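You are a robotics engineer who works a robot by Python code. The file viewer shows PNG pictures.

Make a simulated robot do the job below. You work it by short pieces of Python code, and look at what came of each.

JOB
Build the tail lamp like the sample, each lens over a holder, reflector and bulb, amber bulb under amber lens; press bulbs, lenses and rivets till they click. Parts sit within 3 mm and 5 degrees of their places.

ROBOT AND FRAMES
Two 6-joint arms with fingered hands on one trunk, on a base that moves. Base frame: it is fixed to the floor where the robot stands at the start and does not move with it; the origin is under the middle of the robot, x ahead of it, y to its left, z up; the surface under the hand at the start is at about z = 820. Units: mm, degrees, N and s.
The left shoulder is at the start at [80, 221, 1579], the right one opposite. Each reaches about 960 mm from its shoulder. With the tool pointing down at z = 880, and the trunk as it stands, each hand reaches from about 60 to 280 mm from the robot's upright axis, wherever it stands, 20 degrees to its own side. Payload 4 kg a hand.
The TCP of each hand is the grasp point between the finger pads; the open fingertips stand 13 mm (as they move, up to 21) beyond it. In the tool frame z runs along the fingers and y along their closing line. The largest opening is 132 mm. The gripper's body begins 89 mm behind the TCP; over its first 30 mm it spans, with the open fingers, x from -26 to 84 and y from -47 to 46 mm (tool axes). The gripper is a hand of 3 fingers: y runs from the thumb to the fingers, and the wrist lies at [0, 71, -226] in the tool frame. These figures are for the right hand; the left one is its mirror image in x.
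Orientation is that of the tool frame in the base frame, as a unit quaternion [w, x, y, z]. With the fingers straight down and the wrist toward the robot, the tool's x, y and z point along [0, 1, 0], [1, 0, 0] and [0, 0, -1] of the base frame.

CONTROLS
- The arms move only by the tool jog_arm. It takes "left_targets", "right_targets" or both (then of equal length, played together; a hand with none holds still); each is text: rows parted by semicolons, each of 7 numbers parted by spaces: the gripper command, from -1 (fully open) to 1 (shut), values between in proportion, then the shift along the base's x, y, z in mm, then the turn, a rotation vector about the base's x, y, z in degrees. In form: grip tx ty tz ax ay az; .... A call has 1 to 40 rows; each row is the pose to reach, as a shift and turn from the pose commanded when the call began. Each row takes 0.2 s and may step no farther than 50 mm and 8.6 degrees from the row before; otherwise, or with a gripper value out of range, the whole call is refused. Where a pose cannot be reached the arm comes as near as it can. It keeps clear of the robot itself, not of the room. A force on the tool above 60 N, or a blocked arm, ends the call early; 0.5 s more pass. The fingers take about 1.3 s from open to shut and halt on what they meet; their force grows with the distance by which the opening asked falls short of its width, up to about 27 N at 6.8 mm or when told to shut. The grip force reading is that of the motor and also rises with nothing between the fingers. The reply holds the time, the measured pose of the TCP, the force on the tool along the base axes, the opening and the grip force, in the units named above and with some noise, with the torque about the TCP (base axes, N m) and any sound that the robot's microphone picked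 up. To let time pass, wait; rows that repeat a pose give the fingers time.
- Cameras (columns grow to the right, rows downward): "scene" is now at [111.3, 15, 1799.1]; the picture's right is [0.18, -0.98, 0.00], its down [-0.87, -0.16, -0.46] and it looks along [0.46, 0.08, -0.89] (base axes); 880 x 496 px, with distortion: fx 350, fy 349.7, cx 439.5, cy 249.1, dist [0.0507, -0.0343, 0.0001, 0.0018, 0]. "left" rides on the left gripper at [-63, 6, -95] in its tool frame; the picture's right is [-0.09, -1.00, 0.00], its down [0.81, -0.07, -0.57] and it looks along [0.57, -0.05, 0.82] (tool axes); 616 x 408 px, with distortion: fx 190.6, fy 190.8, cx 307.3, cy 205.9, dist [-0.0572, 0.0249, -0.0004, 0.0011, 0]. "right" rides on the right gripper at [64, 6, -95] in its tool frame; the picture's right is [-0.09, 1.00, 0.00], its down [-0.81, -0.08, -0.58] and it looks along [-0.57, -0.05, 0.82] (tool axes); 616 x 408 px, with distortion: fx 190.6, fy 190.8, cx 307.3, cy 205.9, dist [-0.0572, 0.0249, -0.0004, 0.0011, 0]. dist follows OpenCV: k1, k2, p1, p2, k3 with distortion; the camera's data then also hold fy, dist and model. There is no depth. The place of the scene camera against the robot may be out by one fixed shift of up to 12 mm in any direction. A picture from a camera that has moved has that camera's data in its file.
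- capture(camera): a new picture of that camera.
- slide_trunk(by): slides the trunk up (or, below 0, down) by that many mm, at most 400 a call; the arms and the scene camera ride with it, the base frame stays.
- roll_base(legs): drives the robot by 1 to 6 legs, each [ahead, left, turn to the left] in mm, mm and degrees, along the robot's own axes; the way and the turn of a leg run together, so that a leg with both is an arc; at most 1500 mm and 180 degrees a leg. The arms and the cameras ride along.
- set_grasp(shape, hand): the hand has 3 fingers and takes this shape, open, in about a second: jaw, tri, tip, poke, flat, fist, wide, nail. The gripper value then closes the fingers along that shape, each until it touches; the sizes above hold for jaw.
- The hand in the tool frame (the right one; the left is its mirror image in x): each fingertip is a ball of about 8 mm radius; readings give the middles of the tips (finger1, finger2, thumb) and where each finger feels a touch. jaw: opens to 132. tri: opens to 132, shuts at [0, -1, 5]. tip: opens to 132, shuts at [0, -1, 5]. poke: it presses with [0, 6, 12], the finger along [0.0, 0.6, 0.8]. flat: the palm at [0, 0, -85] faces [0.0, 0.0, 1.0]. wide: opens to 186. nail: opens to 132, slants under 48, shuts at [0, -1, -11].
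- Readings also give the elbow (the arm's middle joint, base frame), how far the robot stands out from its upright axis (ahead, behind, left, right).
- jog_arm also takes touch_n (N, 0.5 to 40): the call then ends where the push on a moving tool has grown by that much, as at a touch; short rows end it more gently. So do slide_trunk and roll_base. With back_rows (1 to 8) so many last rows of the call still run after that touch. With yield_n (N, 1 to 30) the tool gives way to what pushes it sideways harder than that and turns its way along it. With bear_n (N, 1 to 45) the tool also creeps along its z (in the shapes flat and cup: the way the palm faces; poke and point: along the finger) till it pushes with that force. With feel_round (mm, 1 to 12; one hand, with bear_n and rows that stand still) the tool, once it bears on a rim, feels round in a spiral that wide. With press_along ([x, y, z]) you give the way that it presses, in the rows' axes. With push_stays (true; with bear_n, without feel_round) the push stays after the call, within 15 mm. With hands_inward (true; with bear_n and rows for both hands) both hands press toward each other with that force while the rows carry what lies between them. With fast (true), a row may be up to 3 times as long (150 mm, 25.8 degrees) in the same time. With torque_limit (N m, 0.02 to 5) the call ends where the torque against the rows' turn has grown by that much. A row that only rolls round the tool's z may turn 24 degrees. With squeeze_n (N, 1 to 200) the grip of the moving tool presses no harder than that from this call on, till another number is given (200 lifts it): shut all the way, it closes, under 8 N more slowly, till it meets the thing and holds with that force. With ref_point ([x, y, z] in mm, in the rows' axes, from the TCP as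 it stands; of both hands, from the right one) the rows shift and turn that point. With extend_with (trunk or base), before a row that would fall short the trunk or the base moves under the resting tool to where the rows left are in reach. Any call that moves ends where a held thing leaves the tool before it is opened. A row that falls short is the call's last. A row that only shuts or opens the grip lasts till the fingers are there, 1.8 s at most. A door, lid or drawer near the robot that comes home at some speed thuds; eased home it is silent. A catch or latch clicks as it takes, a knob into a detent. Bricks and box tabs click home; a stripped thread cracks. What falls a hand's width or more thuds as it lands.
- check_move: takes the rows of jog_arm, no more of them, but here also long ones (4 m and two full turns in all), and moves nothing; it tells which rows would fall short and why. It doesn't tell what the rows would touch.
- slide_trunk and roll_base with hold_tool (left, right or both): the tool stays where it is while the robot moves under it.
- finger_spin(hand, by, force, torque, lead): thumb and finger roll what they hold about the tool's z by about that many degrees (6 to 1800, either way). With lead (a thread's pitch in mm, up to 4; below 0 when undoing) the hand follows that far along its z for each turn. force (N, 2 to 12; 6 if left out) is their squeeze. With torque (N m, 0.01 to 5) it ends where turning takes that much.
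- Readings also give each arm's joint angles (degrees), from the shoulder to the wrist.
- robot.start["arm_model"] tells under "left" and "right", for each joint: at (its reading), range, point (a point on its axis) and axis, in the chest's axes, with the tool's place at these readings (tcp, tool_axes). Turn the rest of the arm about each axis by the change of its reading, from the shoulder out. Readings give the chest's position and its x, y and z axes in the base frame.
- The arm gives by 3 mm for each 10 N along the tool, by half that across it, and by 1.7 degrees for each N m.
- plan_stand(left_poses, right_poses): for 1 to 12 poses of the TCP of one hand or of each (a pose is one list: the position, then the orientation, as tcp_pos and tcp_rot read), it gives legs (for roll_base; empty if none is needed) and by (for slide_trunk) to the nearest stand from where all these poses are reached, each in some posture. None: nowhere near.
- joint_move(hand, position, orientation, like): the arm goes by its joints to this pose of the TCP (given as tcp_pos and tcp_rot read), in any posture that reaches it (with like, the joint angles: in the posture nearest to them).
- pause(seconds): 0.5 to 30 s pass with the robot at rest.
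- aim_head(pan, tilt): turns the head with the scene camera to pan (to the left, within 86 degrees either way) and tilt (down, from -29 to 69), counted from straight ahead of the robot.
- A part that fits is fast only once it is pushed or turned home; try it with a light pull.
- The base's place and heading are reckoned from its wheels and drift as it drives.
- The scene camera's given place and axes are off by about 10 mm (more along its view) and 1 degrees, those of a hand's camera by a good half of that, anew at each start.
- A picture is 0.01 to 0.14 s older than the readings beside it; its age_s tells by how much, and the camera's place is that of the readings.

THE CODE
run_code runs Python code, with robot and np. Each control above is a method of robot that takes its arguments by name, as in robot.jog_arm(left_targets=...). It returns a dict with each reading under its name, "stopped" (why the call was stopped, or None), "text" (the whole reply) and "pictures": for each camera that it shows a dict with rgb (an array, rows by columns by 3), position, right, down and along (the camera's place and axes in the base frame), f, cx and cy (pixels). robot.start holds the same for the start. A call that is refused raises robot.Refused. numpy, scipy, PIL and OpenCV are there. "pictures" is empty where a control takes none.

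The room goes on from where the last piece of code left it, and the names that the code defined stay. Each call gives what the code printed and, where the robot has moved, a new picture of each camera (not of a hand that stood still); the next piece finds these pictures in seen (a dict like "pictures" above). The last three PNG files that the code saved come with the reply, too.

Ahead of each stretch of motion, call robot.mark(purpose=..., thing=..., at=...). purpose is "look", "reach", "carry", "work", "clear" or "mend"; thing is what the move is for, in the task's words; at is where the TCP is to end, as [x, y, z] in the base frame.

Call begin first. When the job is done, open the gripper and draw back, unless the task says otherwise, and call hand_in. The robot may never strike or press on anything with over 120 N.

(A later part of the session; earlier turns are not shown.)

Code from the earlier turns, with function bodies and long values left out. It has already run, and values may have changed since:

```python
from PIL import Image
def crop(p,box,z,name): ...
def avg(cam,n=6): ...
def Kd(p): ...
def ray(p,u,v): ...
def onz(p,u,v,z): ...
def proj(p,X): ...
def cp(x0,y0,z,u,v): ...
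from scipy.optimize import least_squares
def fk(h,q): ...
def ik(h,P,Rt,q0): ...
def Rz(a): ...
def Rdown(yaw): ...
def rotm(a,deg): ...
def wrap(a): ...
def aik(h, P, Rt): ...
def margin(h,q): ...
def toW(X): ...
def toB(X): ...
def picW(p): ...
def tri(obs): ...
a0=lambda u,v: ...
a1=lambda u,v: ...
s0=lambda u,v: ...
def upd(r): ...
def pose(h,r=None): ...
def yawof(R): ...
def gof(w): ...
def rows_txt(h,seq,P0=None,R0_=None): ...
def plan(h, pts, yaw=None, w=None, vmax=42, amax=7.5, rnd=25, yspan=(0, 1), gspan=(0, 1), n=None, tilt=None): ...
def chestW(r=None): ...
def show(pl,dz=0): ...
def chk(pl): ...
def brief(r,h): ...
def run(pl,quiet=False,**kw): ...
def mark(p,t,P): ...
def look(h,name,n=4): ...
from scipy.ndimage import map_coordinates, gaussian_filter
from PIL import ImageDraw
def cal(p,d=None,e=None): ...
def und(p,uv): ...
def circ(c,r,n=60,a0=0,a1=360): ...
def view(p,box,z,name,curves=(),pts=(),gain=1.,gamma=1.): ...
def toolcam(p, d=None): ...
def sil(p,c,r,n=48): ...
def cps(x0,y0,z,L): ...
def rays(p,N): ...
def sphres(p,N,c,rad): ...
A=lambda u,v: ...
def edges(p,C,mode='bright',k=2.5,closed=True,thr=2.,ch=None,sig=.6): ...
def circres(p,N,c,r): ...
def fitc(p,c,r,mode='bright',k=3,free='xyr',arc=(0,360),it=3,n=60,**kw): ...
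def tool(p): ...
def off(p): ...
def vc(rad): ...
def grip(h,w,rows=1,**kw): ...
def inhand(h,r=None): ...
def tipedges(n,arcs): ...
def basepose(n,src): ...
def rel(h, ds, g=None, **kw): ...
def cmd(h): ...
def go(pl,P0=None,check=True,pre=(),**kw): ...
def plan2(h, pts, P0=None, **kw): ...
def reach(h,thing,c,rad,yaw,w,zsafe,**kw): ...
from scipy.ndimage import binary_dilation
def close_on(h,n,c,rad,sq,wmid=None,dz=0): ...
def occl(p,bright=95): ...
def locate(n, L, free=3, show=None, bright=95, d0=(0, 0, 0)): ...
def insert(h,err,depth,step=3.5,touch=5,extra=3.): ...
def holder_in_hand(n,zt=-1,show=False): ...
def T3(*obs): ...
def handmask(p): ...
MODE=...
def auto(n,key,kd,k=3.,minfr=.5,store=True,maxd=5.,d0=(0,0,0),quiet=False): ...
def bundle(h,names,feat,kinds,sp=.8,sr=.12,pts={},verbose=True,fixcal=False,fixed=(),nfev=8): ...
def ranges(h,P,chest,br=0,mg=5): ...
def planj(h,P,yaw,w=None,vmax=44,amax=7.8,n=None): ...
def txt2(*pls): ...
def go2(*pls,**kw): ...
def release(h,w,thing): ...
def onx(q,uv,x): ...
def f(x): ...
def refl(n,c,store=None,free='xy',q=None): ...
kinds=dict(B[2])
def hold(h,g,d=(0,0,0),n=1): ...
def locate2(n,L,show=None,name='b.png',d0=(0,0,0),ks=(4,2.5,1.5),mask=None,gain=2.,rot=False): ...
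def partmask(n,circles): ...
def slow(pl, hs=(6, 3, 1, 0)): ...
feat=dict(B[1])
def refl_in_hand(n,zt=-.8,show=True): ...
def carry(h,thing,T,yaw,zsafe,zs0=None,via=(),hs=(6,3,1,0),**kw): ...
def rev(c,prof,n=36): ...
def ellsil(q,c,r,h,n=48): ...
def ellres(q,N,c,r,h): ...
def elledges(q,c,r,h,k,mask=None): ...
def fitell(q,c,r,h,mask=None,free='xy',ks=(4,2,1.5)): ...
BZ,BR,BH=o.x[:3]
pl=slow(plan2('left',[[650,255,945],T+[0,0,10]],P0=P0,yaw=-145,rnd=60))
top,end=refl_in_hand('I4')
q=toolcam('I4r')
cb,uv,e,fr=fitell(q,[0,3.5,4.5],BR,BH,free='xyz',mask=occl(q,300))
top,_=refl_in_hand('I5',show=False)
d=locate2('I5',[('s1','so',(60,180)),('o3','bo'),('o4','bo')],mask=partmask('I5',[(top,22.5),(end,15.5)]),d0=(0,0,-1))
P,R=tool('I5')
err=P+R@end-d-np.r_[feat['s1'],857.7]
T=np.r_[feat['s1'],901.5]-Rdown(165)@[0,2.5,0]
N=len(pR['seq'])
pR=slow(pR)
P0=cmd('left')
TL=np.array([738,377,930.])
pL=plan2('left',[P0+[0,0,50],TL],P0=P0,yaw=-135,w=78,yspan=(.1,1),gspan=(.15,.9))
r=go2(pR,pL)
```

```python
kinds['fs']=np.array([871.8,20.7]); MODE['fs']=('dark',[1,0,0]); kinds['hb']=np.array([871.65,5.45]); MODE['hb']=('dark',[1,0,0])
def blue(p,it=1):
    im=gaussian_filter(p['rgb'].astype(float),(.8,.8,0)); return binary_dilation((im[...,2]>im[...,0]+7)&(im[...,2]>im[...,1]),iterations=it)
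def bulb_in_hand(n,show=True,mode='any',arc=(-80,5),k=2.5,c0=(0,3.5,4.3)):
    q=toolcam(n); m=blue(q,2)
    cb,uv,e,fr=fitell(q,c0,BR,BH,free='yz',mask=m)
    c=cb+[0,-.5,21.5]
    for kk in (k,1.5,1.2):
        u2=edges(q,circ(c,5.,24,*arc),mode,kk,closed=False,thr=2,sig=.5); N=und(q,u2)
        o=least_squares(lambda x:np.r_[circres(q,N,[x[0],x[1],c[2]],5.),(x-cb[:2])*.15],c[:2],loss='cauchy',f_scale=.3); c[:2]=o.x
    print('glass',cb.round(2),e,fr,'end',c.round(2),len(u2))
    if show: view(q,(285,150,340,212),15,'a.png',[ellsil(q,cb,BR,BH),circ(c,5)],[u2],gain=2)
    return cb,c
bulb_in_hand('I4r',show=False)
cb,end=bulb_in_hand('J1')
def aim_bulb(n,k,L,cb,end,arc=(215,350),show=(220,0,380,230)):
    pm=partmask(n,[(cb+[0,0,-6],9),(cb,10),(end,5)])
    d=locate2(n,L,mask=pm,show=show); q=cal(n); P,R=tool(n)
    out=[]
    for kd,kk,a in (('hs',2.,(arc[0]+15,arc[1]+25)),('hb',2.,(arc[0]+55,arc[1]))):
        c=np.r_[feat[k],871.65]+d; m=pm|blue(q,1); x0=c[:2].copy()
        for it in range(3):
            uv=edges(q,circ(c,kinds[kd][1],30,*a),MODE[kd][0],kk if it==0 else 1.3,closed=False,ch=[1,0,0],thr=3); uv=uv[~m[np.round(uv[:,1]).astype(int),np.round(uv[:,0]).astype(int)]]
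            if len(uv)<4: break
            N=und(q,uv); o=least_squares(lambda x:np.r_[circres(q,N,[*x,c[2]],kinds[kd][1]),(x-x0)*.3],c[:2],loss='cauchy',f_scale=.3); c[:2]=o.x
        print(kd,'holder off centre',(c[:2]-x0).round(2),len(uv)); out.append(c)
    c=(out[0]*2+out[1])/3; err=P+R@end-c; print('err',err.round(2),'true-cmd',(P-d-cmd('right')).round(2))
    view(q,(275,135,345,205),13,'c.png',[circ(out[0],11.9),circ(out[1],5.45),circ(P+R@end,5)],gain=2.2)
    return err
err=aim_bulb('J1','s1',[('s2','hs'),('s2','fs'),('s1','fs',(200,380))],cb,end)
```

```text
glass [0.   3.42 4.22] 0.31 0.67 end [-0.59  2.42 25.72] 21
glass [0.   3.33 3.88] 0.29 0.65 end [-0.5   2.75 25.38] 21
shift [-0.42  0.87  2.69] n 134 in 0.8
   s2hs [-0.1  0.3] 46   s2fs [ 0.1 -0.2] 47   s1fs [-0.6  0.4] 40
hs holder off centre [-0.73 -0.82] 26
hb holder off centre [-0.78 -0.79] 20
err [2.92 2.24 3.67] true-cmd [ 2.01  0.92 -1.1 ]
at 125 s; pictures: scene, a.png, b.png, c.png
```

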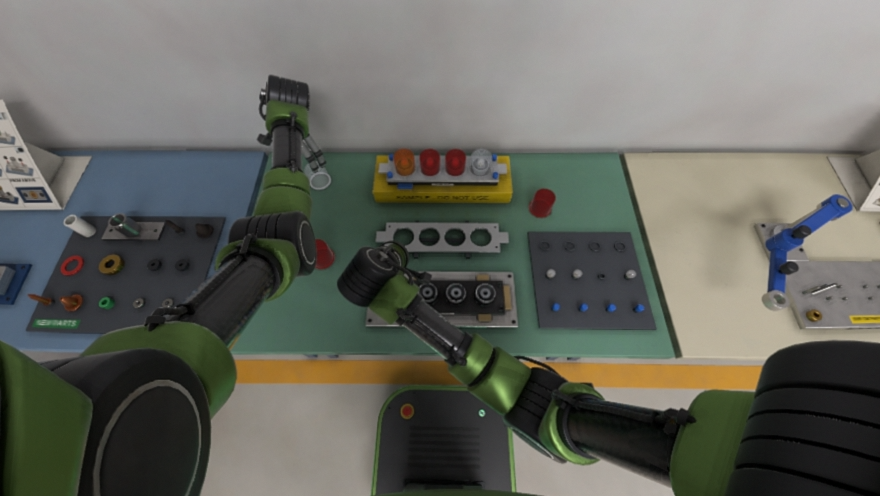

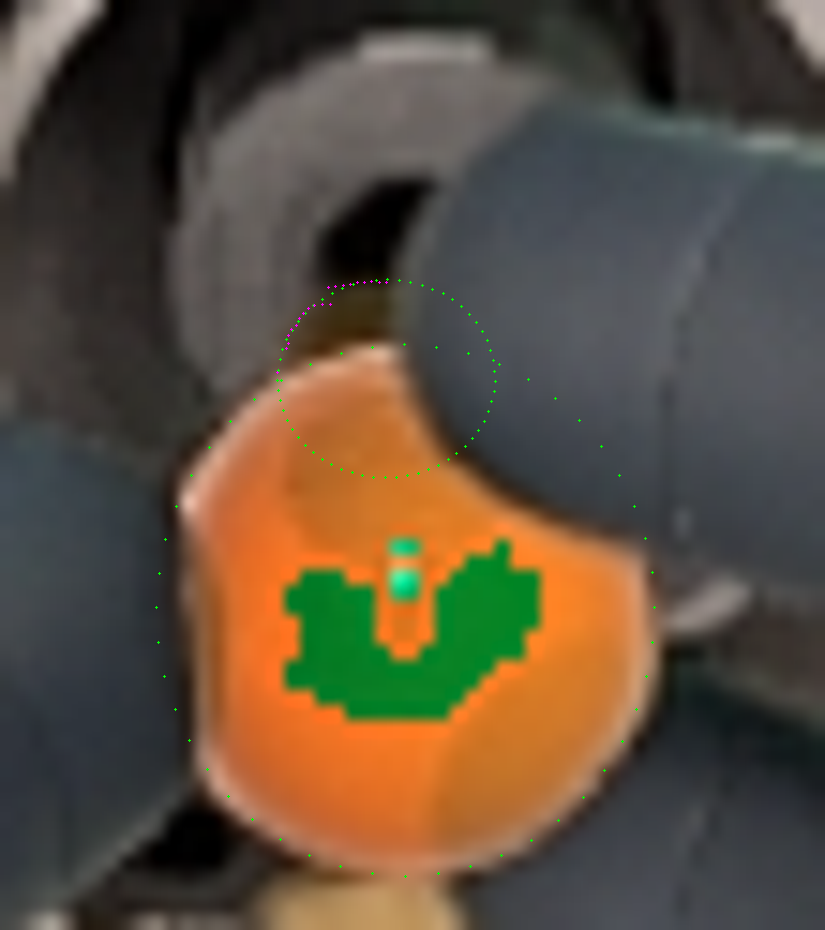

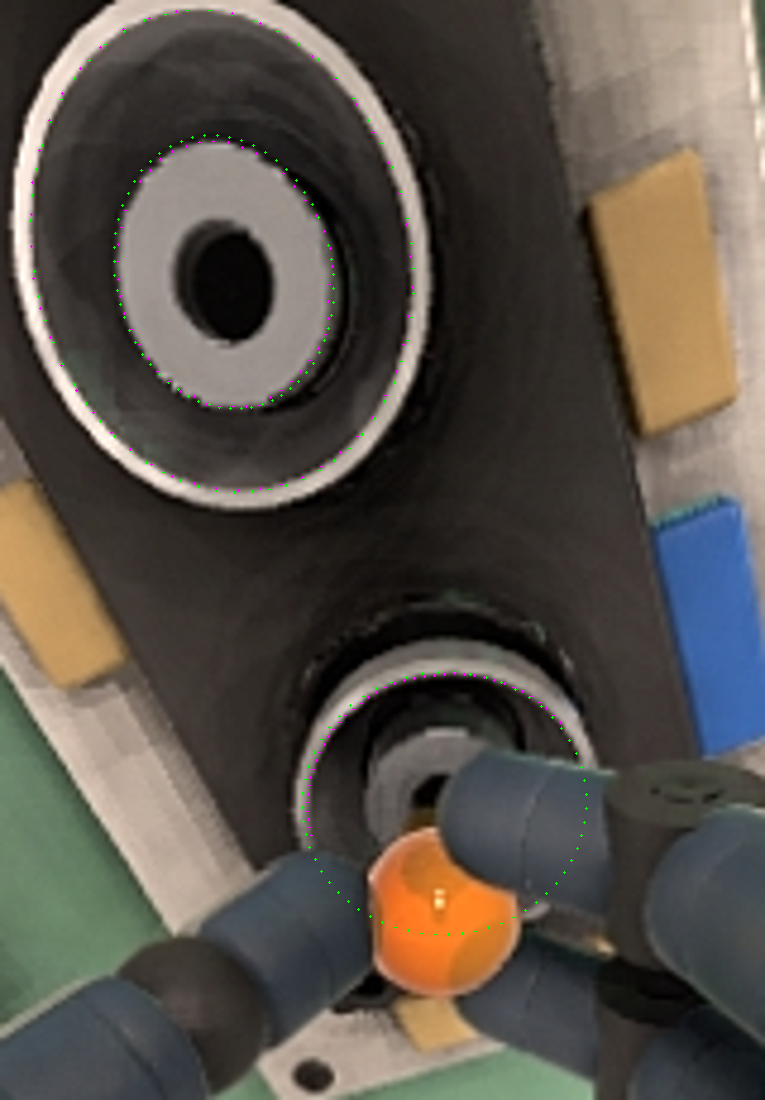

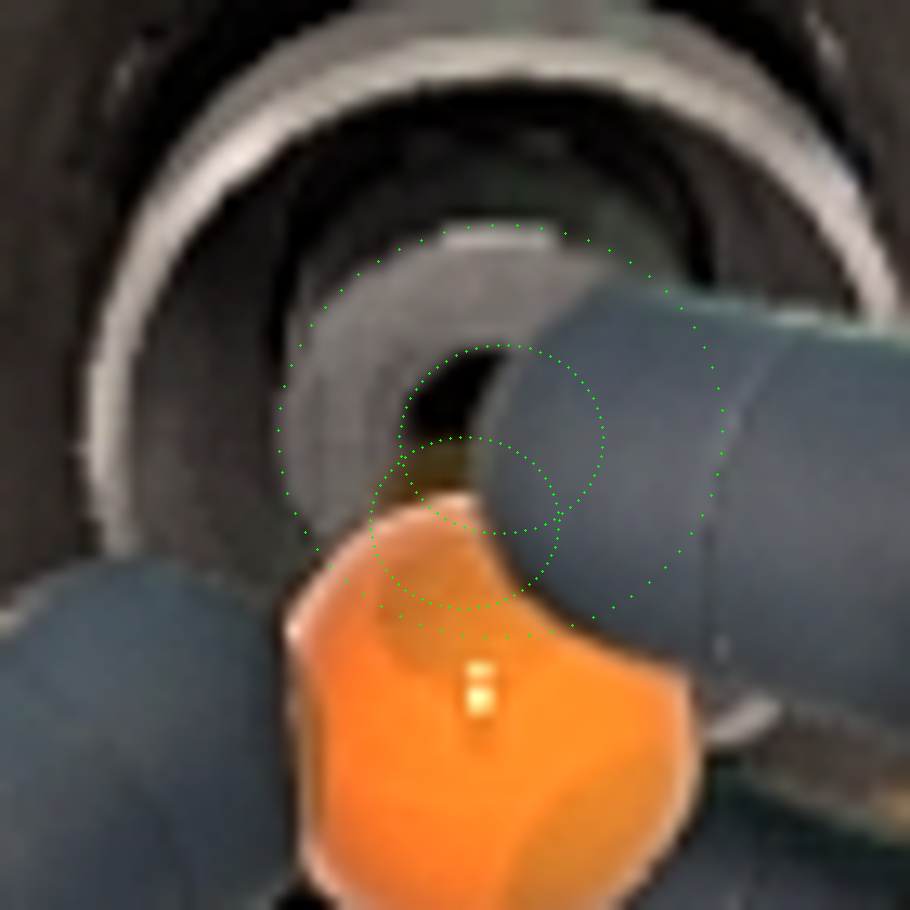

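```python
kinds['fs']=np.array([871.8,21.1])
def view(p,box,z,name,curves=(),pts=(),gain=1.,gamma=1.):
    im=(np.clip(p['rgb'].astype(float)*gain/255.,0,1)**gamma*255).astype(np.uint8)
    im=Image.fromarray(im).crop(box); im=im.resize((int(im.width*z),int(im.height*z)),Image.BICUBIC); d=ImageDraw.Draw(im)
    f=lambda uv:[((u-box[0]+.5)*z-.5,(v-box[1]+.5)*z-.5) for u,v in uv]
    for c in curves:
        for x,y in f(proj(p,c)): d.ellipse([x-1,y-1,x+1,y+1],fill=(0,255,0))
    for c in pts:
        for x,y in f(c): d.ellipse([x-1,y-1,x+1,y+1],fill=(255,0,255))
    if name: im.save(name)
    return im
err=aim_bulb('J1','s1',[('s2','hs'),('s2','fs'),('s1','fs',(200,380))],cb,end,show=None)
c=-err*[.9,1,0]
r=rel('right',[c*.6+[0,0,-.8],c+[0,0,-1.8],c+[0,0,-2.8]])
look('right','J2'); cb,end2=bulb_in_hand('J2'); end=(end+end2)/2
err=aim_bulb('J2','s1',[('s2','hs'),('s2','fs'),('s1','fs',(200,380))],cb,end,show=None)
```

```text
shift [ 0.12  0.51 -0.2 ] n 105 in 0.94
   s2hs [-0.1  0.2] 48   s2fs [-0.  -0.1] 48   s1fs [-0.7  1.9] 8
hs holder off centre [-0.74  0.49] 26
hb holder off centre [-0.88  0.68] 20
err [2.42 1.24 6.56] true-cmd [1.47 1.28 1.78]
right t 125.4 P [387.1 115.2 899.1] yaw 165.0 z [ 0.004  0.004 -1.   ] F [-0.5 -0.5  0.4] w 10.4 gf 8.9 q [-56.2, 7.1, 0.0, 99.5, -37.7, -90.9, -114.6] chest 1432.6
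  > right_touch: [[5.8, 8.9, 3.6], [-9.2, 8.8, 3.3], [-0.7, -6.6, 3.7]]
  > right joints allow a turn about the tool's z of: [40.0, -50.0]
glass [0.   3.3  3.83] 0.25 0.67 end [ 0.34  1.67 25.33] 24
shift [ 0.55 -0.03 -0.78] n 100 in 0.97
   s2hs [-0.1  0.2] 47   s2fs [ 0.  -0.1] 48   s1fs [-0.1  1.3] 4
hs holder off centre [-0.8   0.46] 27
hb holder off centre [0. 0.] 0
err [-0.57 -1.19  4.22] true-cmd [0.52 0.4  2.42]
at 125 s; pictures: scene, right, a.png, c.png
```

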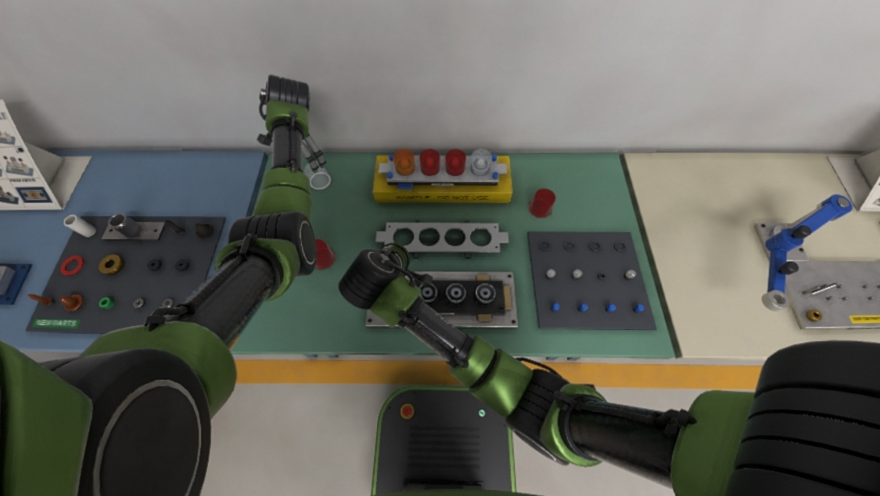

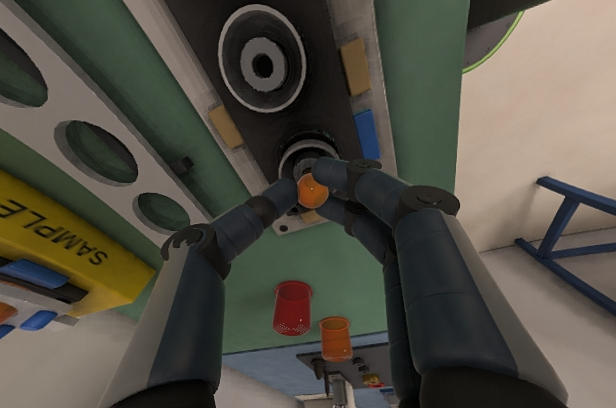

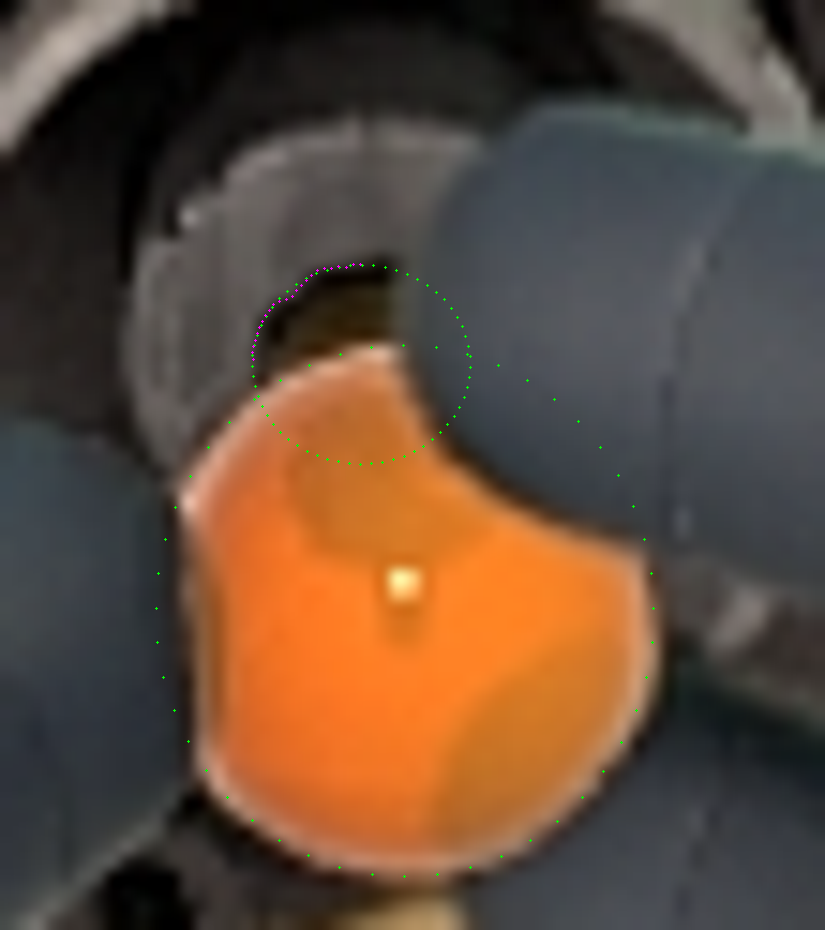

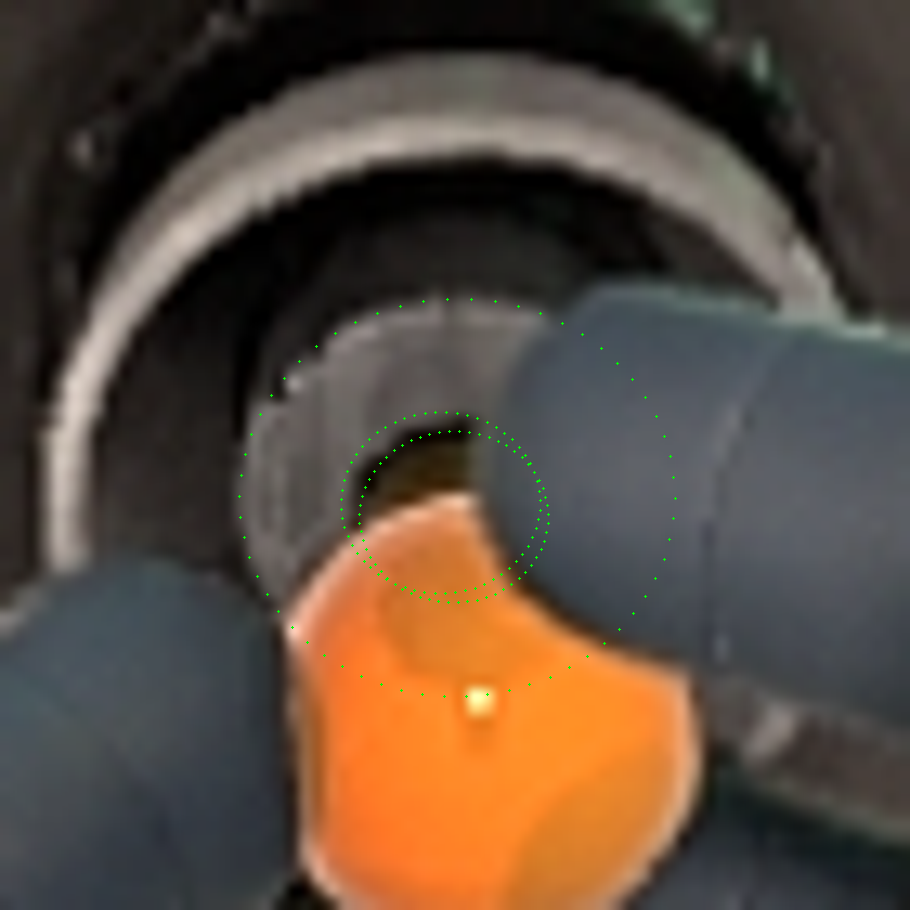

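```python
c=np.array([.7,.65,0])
r=rel('right',[c+[0,0,-z] for z in (1,2.5,4.5,7,9.5,12,14.5,17)],touch_n=4)
look('right','J3'); cb,_=bulb_in_hand('J3',show=False); print(tool('J3')[0],cmd('right'))
view(cal('J3'),(275,135,345,215),12,'a.png',gain=2)
```

```text
right t 127.7 P [385.5 115.  887.3] yaw 165.0 z [ 0.004  0.004 -1.   ] F [0.5 0.3 1. ] w 10.0 gf 11.9 q [-56.2, 6.9, 0.0, 97.6, -37.7, -89.2, -113.3] chest 1432.5
  > right_touch: [[6.8, 8.1, 4.4], [-8.8, 9.2, 5.1], [-0.3, -5.9, 3.0]]
  > right joints allow a turn about the tool's z of: [40.0, -50.0]
  > heard: snap
  > stopped in row 8 (right hand): the force on the tool changed by as much as was asked; the commanded pose now lies on the row's line, as far along as the tool got
  STOPPED stopped in row 8 (right hand): the force on the tool changed by as much as was asked; the commanded pose now lies on the row's line, as far along as the tool got
glass [0.   3.49 3.5 ] 0.31 0.62 end [ 2.04  4.59 25.  ] 16
[386.5726825  116.00684332 888.01038125] [386.44714447 114.45851076 886.69950126]
at 128 s; pictures: scene, right, a.png
```

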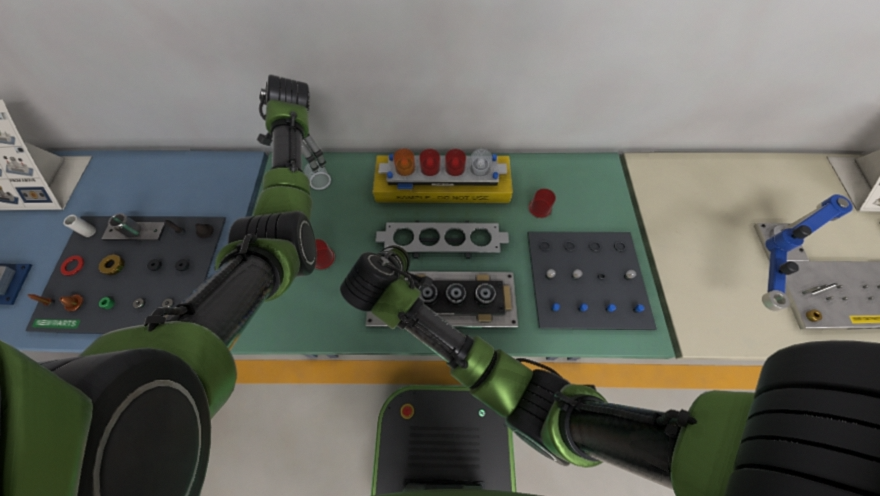

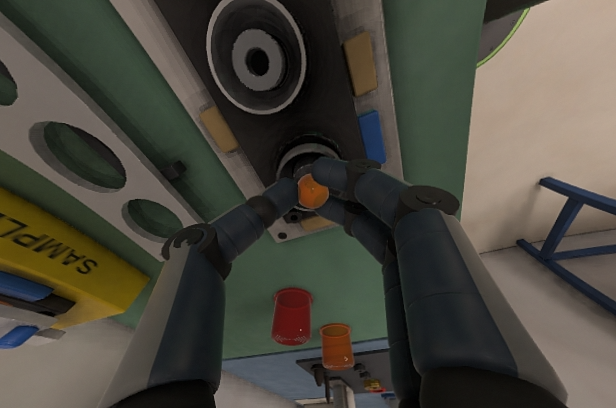

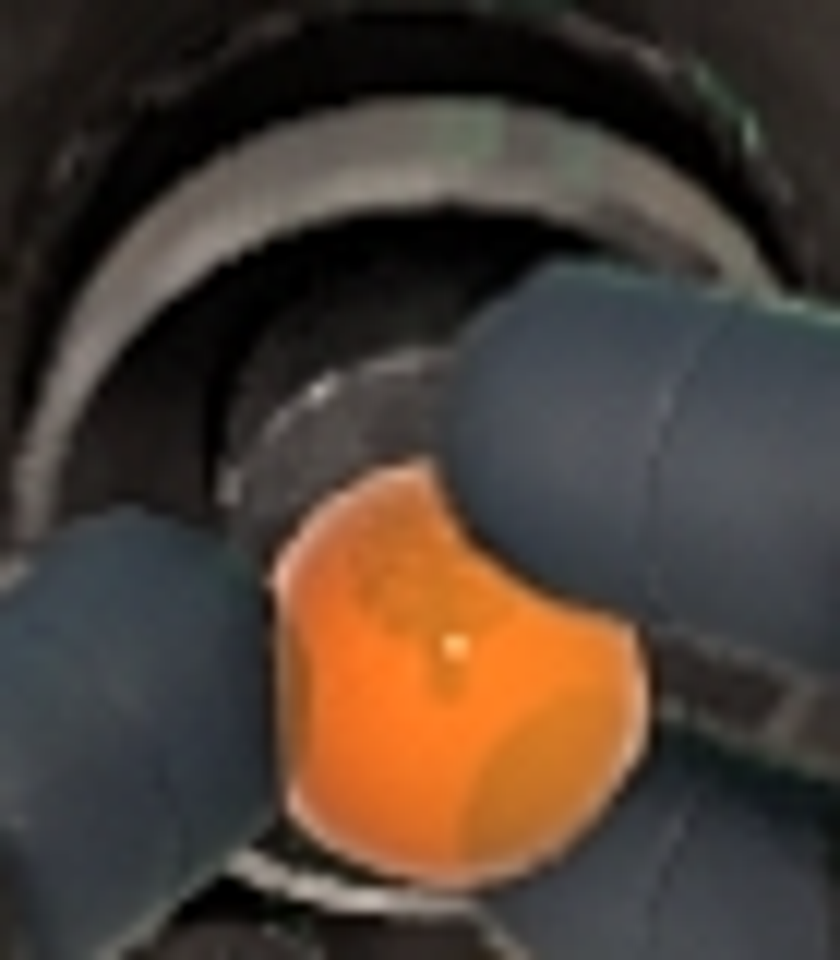

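```python
def reach2(h,thing,T,yaw,w,zsafe,via=(),hs=(5,1.5,0),zs1=None,**kw):
    T=np.array(T,float); P0=cmd(h)
    pl=slow(plan2(h,[[P0[0],P0[1],max(zsafe,P0[2]+10)]]+list(via)+[[T[0],T[1],zs1 or zsafe],T+[0,0,hs[0]+4]],P0=P0,yaw=yaw,w=w,yspan=(.08,.9),gspan=(.1,.7),**kw),hs)
    mark('reach',thing,T); return go(pl)
def to_bulb(k,yaw,n):
    reach2('right','bulb',np.r_[feat[k],856.3]-Rdown(yaw)@[0,3.2,0],yaw,36,930,zs1=905)
    look('right',n); q=cal(n); cb,uv,e,fr=fitell(q,np.r_[feat[k],BZ],BR,BH,mask=blue(q,2)); P,R=tool(n); eb=R.T@(cb-P)
    cb2,uv,e2,fr2=fitell(q,cb,BR,BH,free='xyz',mask=blue(q,2)); print(cb.round(1),e,fr,'in tool',eb.round(2),(R.T@(cb2-P)).round(2),'cam-cmd',(P-cmd('right')).round(1))
    view(q,(250,140,370,240),7,'a.png',[ellsil(q,cb,BR,BH)],gain=1.5); return eb,fr
release('right',34,'amber bulb')
eb,fr=to_bulb('b1',145,'K1')
```

```text
right t 128.9 P [385.2 114.8 887.1] yaw 165.0 z [ 0.004  0.004 -1.   ] F [-0.2  0.3 -1. ] w 35.5 gf 0.2 q [-56.2, 6.9, 0.0, 97.6, -37.7, -89.2, -113.2] chest 1432.6
  > left_mean force: [0.14, -0.09, 0.18]
  > right_mean force: [0.57, 0.3, 0.34]
  > right joints allow a turn about the tool's z of: [40.0, -50.0]
right t 132.4 P [ 453.7 -255.8  858.1] yaw 144.7 z [-0.004  0.001 -1.   ] F [-0.5  0.3 -0.3] w 35.6 gf 0.0 q [-0.9, -10.2, 0.0, 110.9, -24.2, -68.6, -141.4] chest 1433.4
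  > right joints allow a turn about the tool's z of: [70.0, -20.0]
[ 450.  -253.6  851.6] 0.3 1.0 in tool [1.42 4.87 4.53] [1.32 4.85 4.73] cam-cmd [ 1.6 -0.5  0.6]
at 132 s; pictures: scene, right, a.png
```

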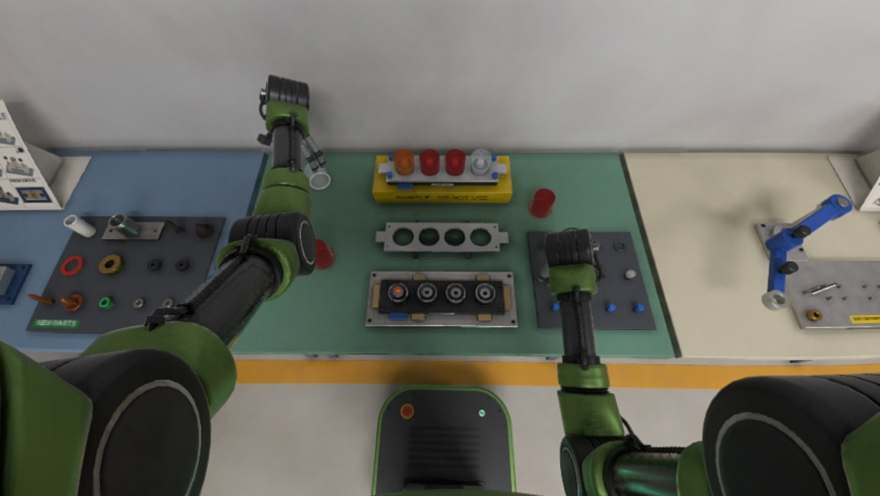

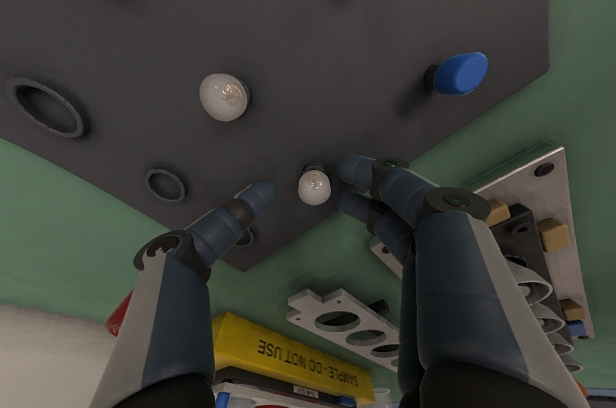

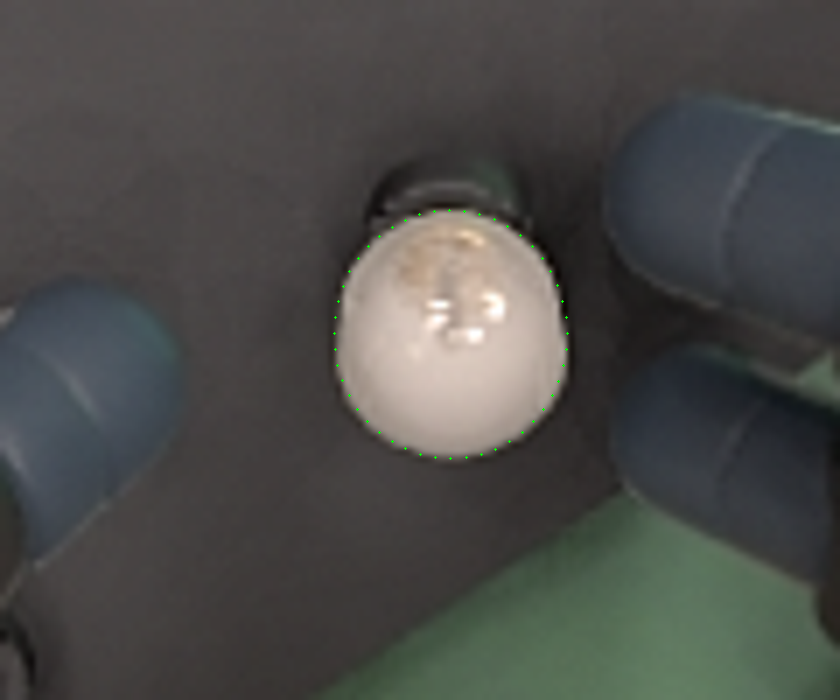

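```python
def grab_bulb(eb):
    d=pose('right')[1]@[eb[0]*.85,(eb[1]-3.4)*.85,0]
    return rel('right',[d,d,d],g=[gof(33),gof(29),1.],squeeze_n=12)
grab_bulb(eb)
r=carry('right','bulb',np.r_[feat['s2']-[1.1,.6],899.5]-Rdown(160)@[0,3,0],160,915,zs0=905)
look('right','K2'); cb,end=bulb_in_hand('K2')
err=aim_bulb('K2','s2',[('s3','hs'),('s3','fs'),('s2','fs',(200,380))],cb,end,arc=(210,345))
```

```text
right t 134.6 P [ 450.8 -255.6  855.6] yaw 144.7 z [-0.004  0.001 -1.   ] F [-0.1  0.5  0.2] w 12.2 gf 12.1 q [-1.0, -10.5, 0.0, 111.1, -24.2, -68.5, -141.3] chest 1433.4
  > left_mean force: [-0.07, 0.19, 0.01]
  > right_mean force: [-0.29, 0.09, 0.14]
  > right_touch: [[7.2, 7.0, 5.1], [-7.5, 8.2, 5.2], [-1.0, -7.3, 2.9]]
  > right joints allow a turn about the tool's z of: [70.0, -20.0]
right t 138.1 P [388.3  46.6 899.9] yaw 160.0 z [ 0.003 -0.003 -1.   ] F [-0.3 -0.1 -0.5] w 11.4 gf 12.6 q [-50.5, 0.2, 0.0, 107.5, -37.7, -91.6, -116.0] chest 1431.7
  > right_touch: [[6.5, 7.0, 4.8], [-7.5, 8.0, 5.7], [-0.2, -8.0, 2.4]]
  > right joints allow a turn about the tool's z of: [40.0, -50.0]
glass [0.   1.76 3.65] 0.31 0.67 end [ 0.48  2.67 25.15] 23
shift [ 0.26  1.02 -0.12] n 110 in 0.89
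   s3hs [-0.2 -0.1] 48   s3fs [ 0.2 -0. ] 48   s2fs [0.5 1.3] 13
hs holder off centre [0.38 0.14] 24
hb holder off centre [0. 0.] 0
err [ 0.11 -1.53  3.69] true-cmd [ 1.18 -0.17  0.79]
at 138 s; pictures: scene, right, a.png, b.png, c.png
```

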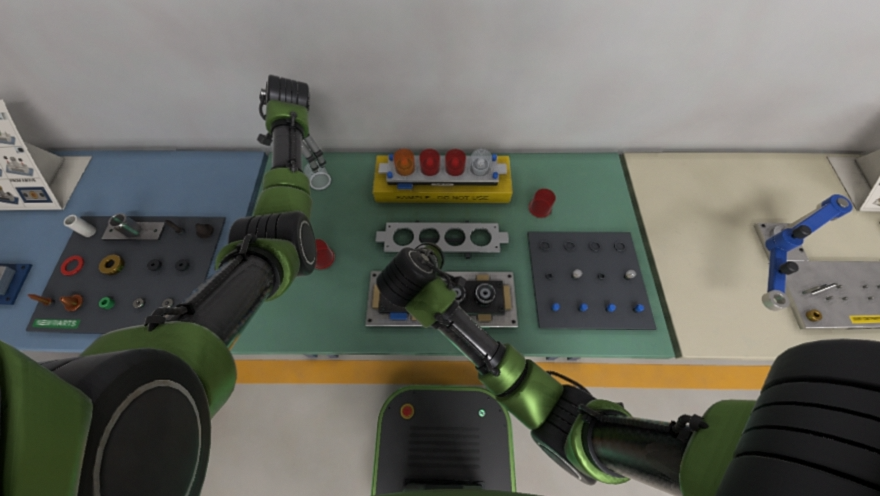

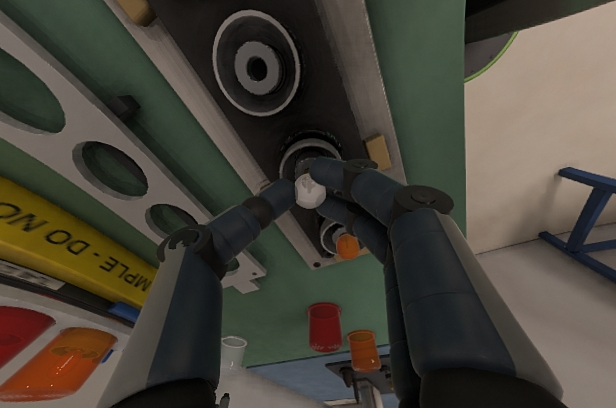

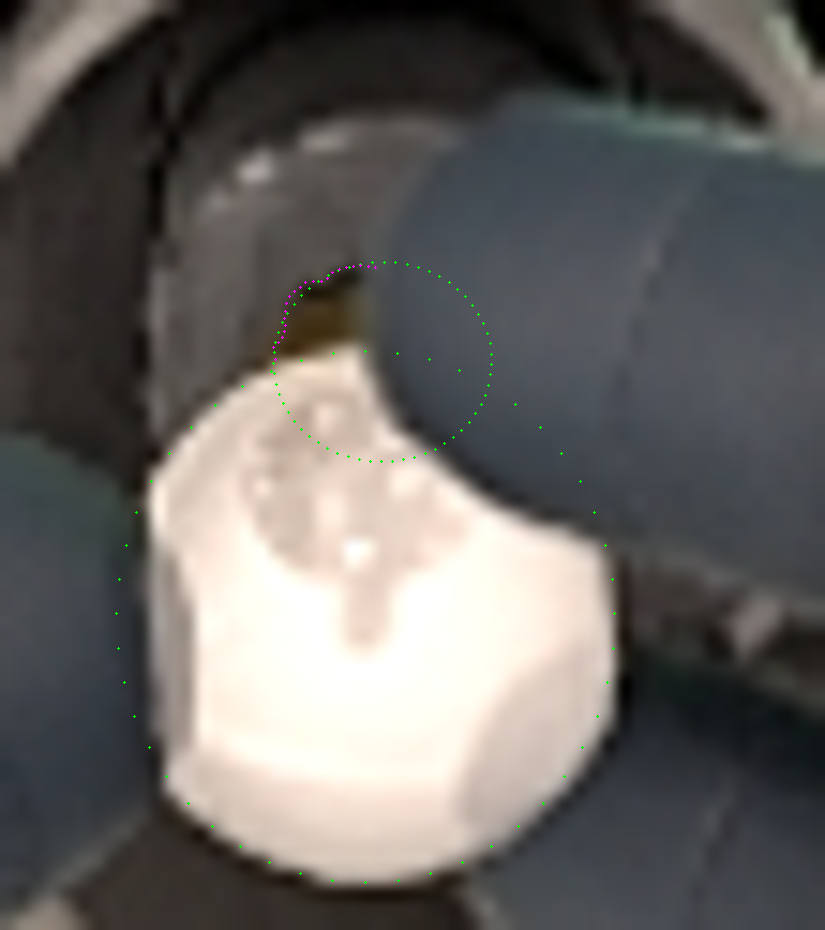

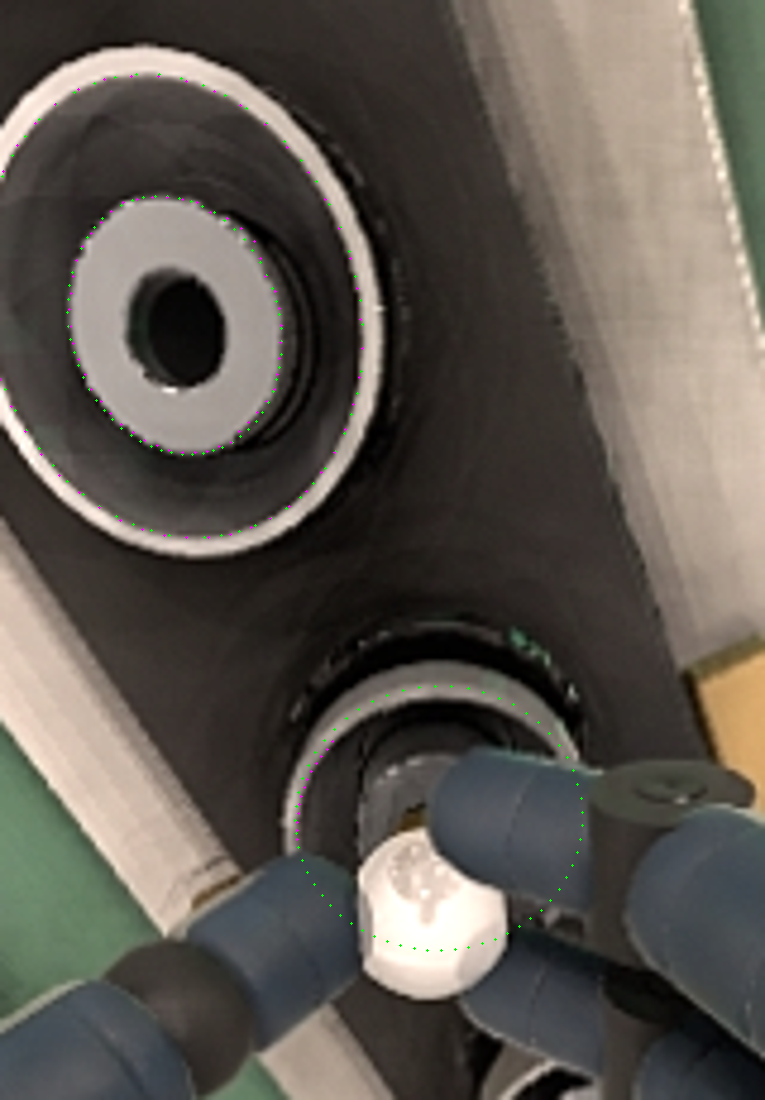

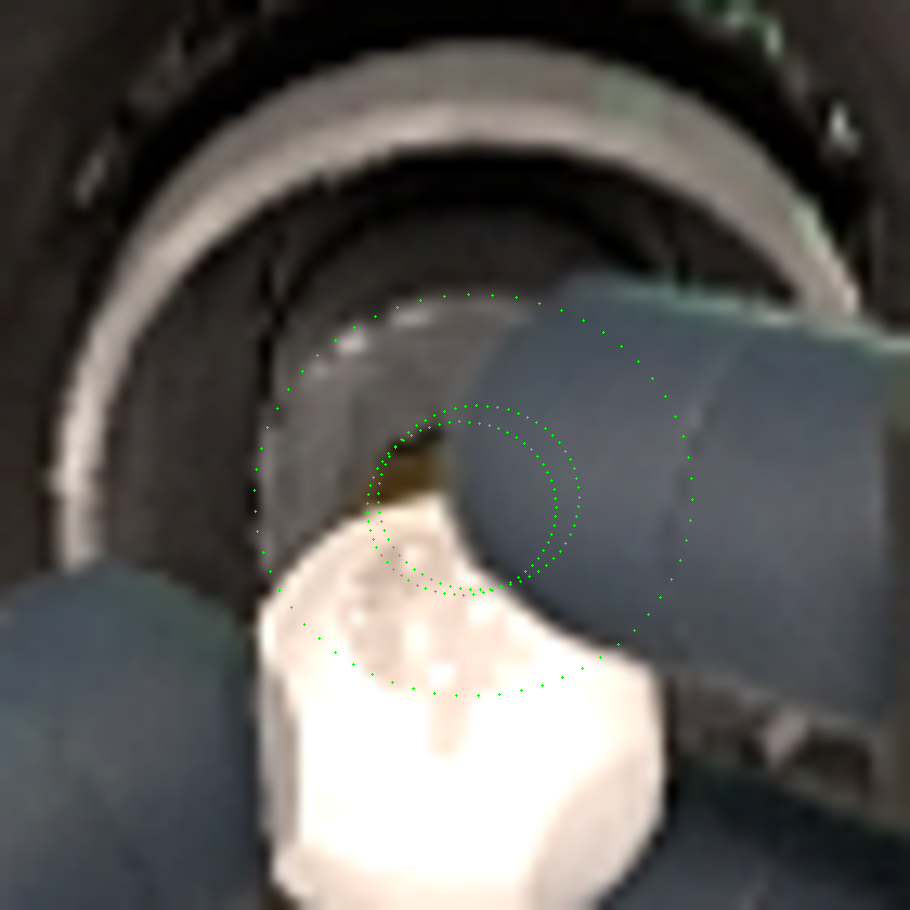

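```python
def bulb_in_hand(n,show=True,arc=(-75,-10),c0=(0,3,4.)):
    q=toolcam(n); m=blue(q,2)
    cb,uv,e,fr=fitell(q,c0,BR,BH,free='yz',mask=m)
    c=cb+[-.4,-.3,21.5]; c00=c.copy()
    for kk in (2,1.5,1.2):
        u2=edges(q,circ(c,5.,24,*arc),'bright',kk,closed=False,thr=1.5,sig=.5,ch=[1,.3,-1.2]); u2=u2[~blue(q,1)[np.round(u2[:,1]).astype(int),np.round(u2[:,0]).astype(int)]]
        if len(u2)<4: break
        N=und(q,u2)
        o=least_squares(lambda x:np.r_[circres(q,N,[x[0],x[1],c[2]],5.),(x-c00[:2])*.5],c[:2],loss='cauchy',f_scale=.3); c[:2]=o.x
    print('glass',cb.round(2),e,fr,'end',c.round(2),len(u2))
    if show: view(q,(285,150,340,212),15,'a.png',[ellsil(q,cb,BR,BH),circ(c,5)],[u2],gain=2)
    return cb,c
for n in ['I4r','J1','J2']: bulb_in_hand(n,False)
cb,end=bulb_in_hand('K2')
def aim_bulb(n,k,L,cb,end,arc=(225,370),show=None):
    pm=partmask(n,[(cb+[0,0,-6],9),(cb,10),(end,5)])
    d=locate2(n,L,mask=pm,show=show); q=cal(n); P,R=tool(n)
    c=np.r_[feat[k],871.65]+d; m=pm|blue(q,1); x0=c[:2].copy()
    for it in range(3):
        uv=edges(q,circ(c,11.96,30,*arc),'bright',2 if it==0 else 1.3,closed=False,ch=[1,0,0],thr=3); uv=uv[~m[np.round(uv[:,1]).astype(int),np.round(uv[:,0]).astype(int)]]
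        if len(uv)<4: break
        N=und(q,uv); o=least_squares(lambda x:np.r_[circres(q,N,[*x,c[2]],11.96),(x-x0)*.3],c[:2],loss='cauchy',f_scale=.3); c[:2]=o.x
    err=P+R@end-c; print('holder off centre',(c[:2]-x0).round(2),len(uv),'err',err.round(2),'true-cmd',(P-d-cmd('right')).round(2))
    view(q,(275,135,345,205),13,'c.png',[circ(c,11.9),circ(c,5.45),circ(P+R@end,5)],gain=2.2)
    return err
err=aim_bulb('K2','s2',[('s3','hs'),('s3','fs')],cb,end)
for n in ['K2']:
    d=locate2(n,[('s3','hs'),('s3','fs')]); q=cal(n)
    c1,uv,e,fr=fitell(q,np.r_[feat['s1'],884]+d,BR,BH,mask=blue(q,2),free='z'); print('amber centre z',c1-d,e,fr)
```

```text
glass [0.   3.41 4.22] 0.26 0.65 end [-0.2   3.33 25.72] 23
glass [0.   3.36 3.91] 0.28 0.65 end [-0.42  2.8  25.41] 18
glass [0.   3.32 3.82] 0.25 0.67 end [-0.46  3.06 25.32] 17
glass [0.   1.75 3.64] 0.31 0.67 end [-0.83  1.66 25.14] 24
shift [ 0.33  0.98 -0.25] n 96 in 0.98
   s3hs [-0.3 -0.1] 47   s3fs [0.1 0. ] 48
holder off centre [0.34 0.24] 24 err [ 1.34 -0.76  3.83] true-cmd [ 1.1  -0.13  0.93]
shift [ 0.33  0.98 -0.25] n 96 in 0.98
   s3hs [-0.3 -0.1] 47   s3fs [0.1 0. ] 48
amber centre z [385.37293526 115.65860131 884.38426974] 0.33 0.81
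at 138 s; pictures: scene, a.png, c.png
```

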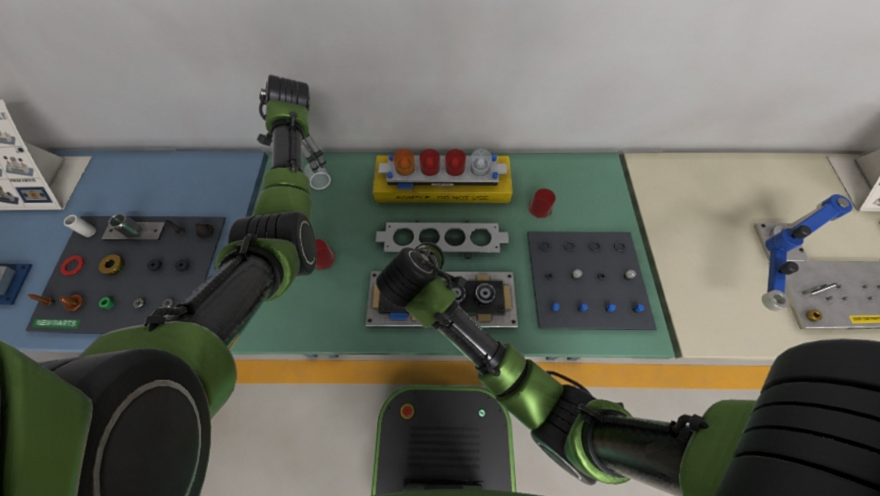

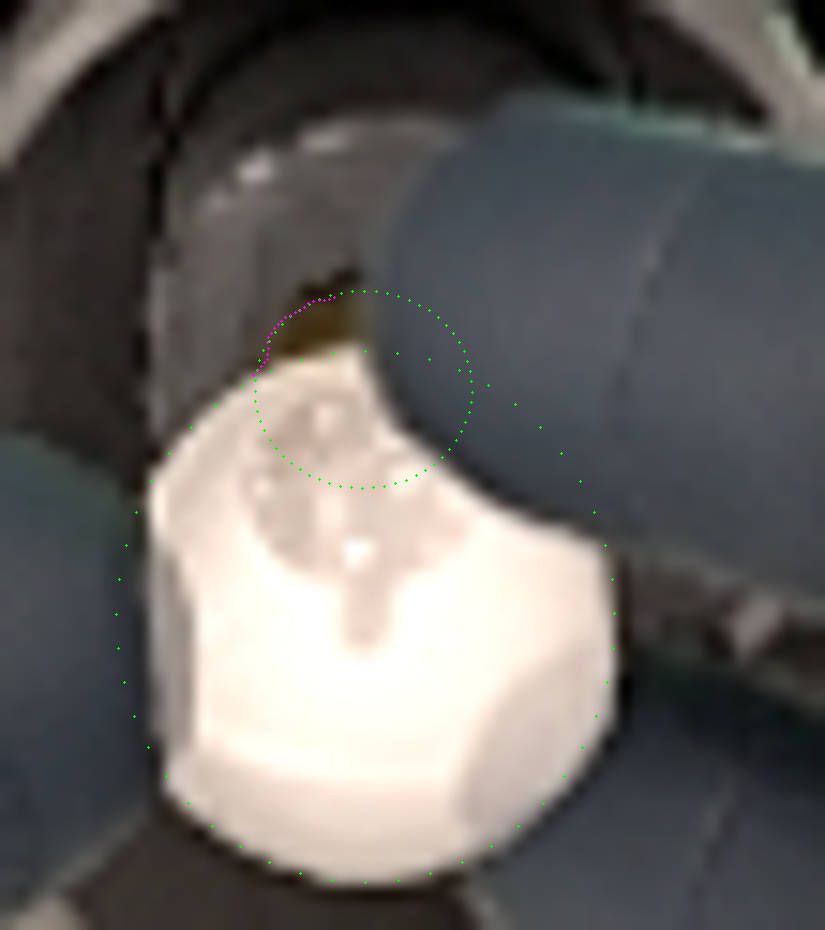

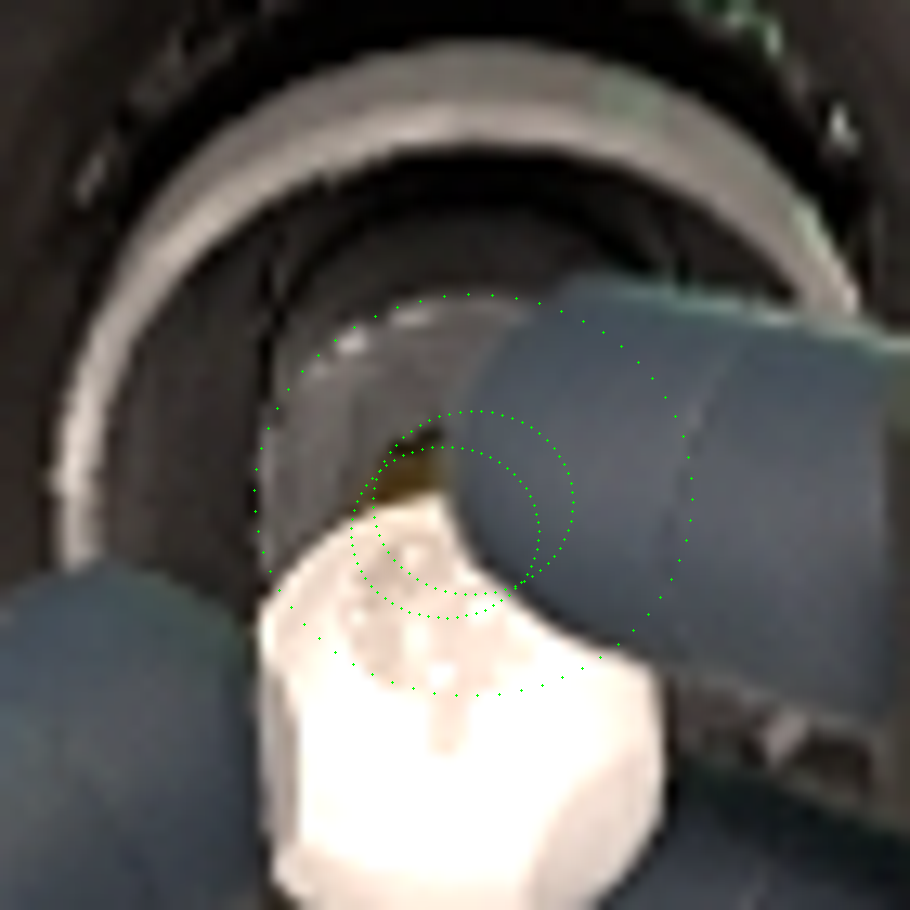

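```python
def put_bulb(err,n):
    c=np.array([-err[0],-err[1],0]); g=err[2]
    mark('work','bulb',pose('right')[0]+c-[0,0,g+9])
    r=rel('right',[c+[0,0,-z] for z in (g*.2,g*.55,g+.5,g+3,g+6,g+9,g+11.5,g+14)],touch_n=5)
    look('right',n); cb,_=bulb_in_hand(n,show=False); print('glass centre z',(cmd('right')[2]+pose('right')[0][2]+tool(n)[0][2])/3-cb[2]); return r
r=put_bulb([1.2,-.9,3.8],'K3')
```

```text
right t 140.4 P [387.1  46.4 887.5] yaw 160.0 z [ 0.003 -0.003 -1.   ] F [1.  1.1 3. ] w 9.8 gf 11.8 q [-50.8, -0.3, 0.0, 106.0, -37.7, -90.1, -114.5] chest 1431.6
  > right_touch: [[7.2, 6.3, 5.0], [-8.4, 6.8, 4.8], [-0.5, -8.3, 3.7]]
  > right joints allow a turn about the tool's z of: [40.0, -50.0]
  > heard: snap
  > stopped in row 8 (right hand): the force on the tool changed by as much as was asked; the commanded pose now lies on the row's line, as far along as the tool got
  STOPPED stopped in row 8 (right hand): the force on the tool changed by as much as was asked; the commanded pose now lies on the row's line, as far along as the tool got
glass [0.   1.09 3.7 ] 0.31 0.69 end [-3.67 -0.91 25.2 ] 10
glass centre z 883.3204212416413
at 140 s; pictures: scene, right
```

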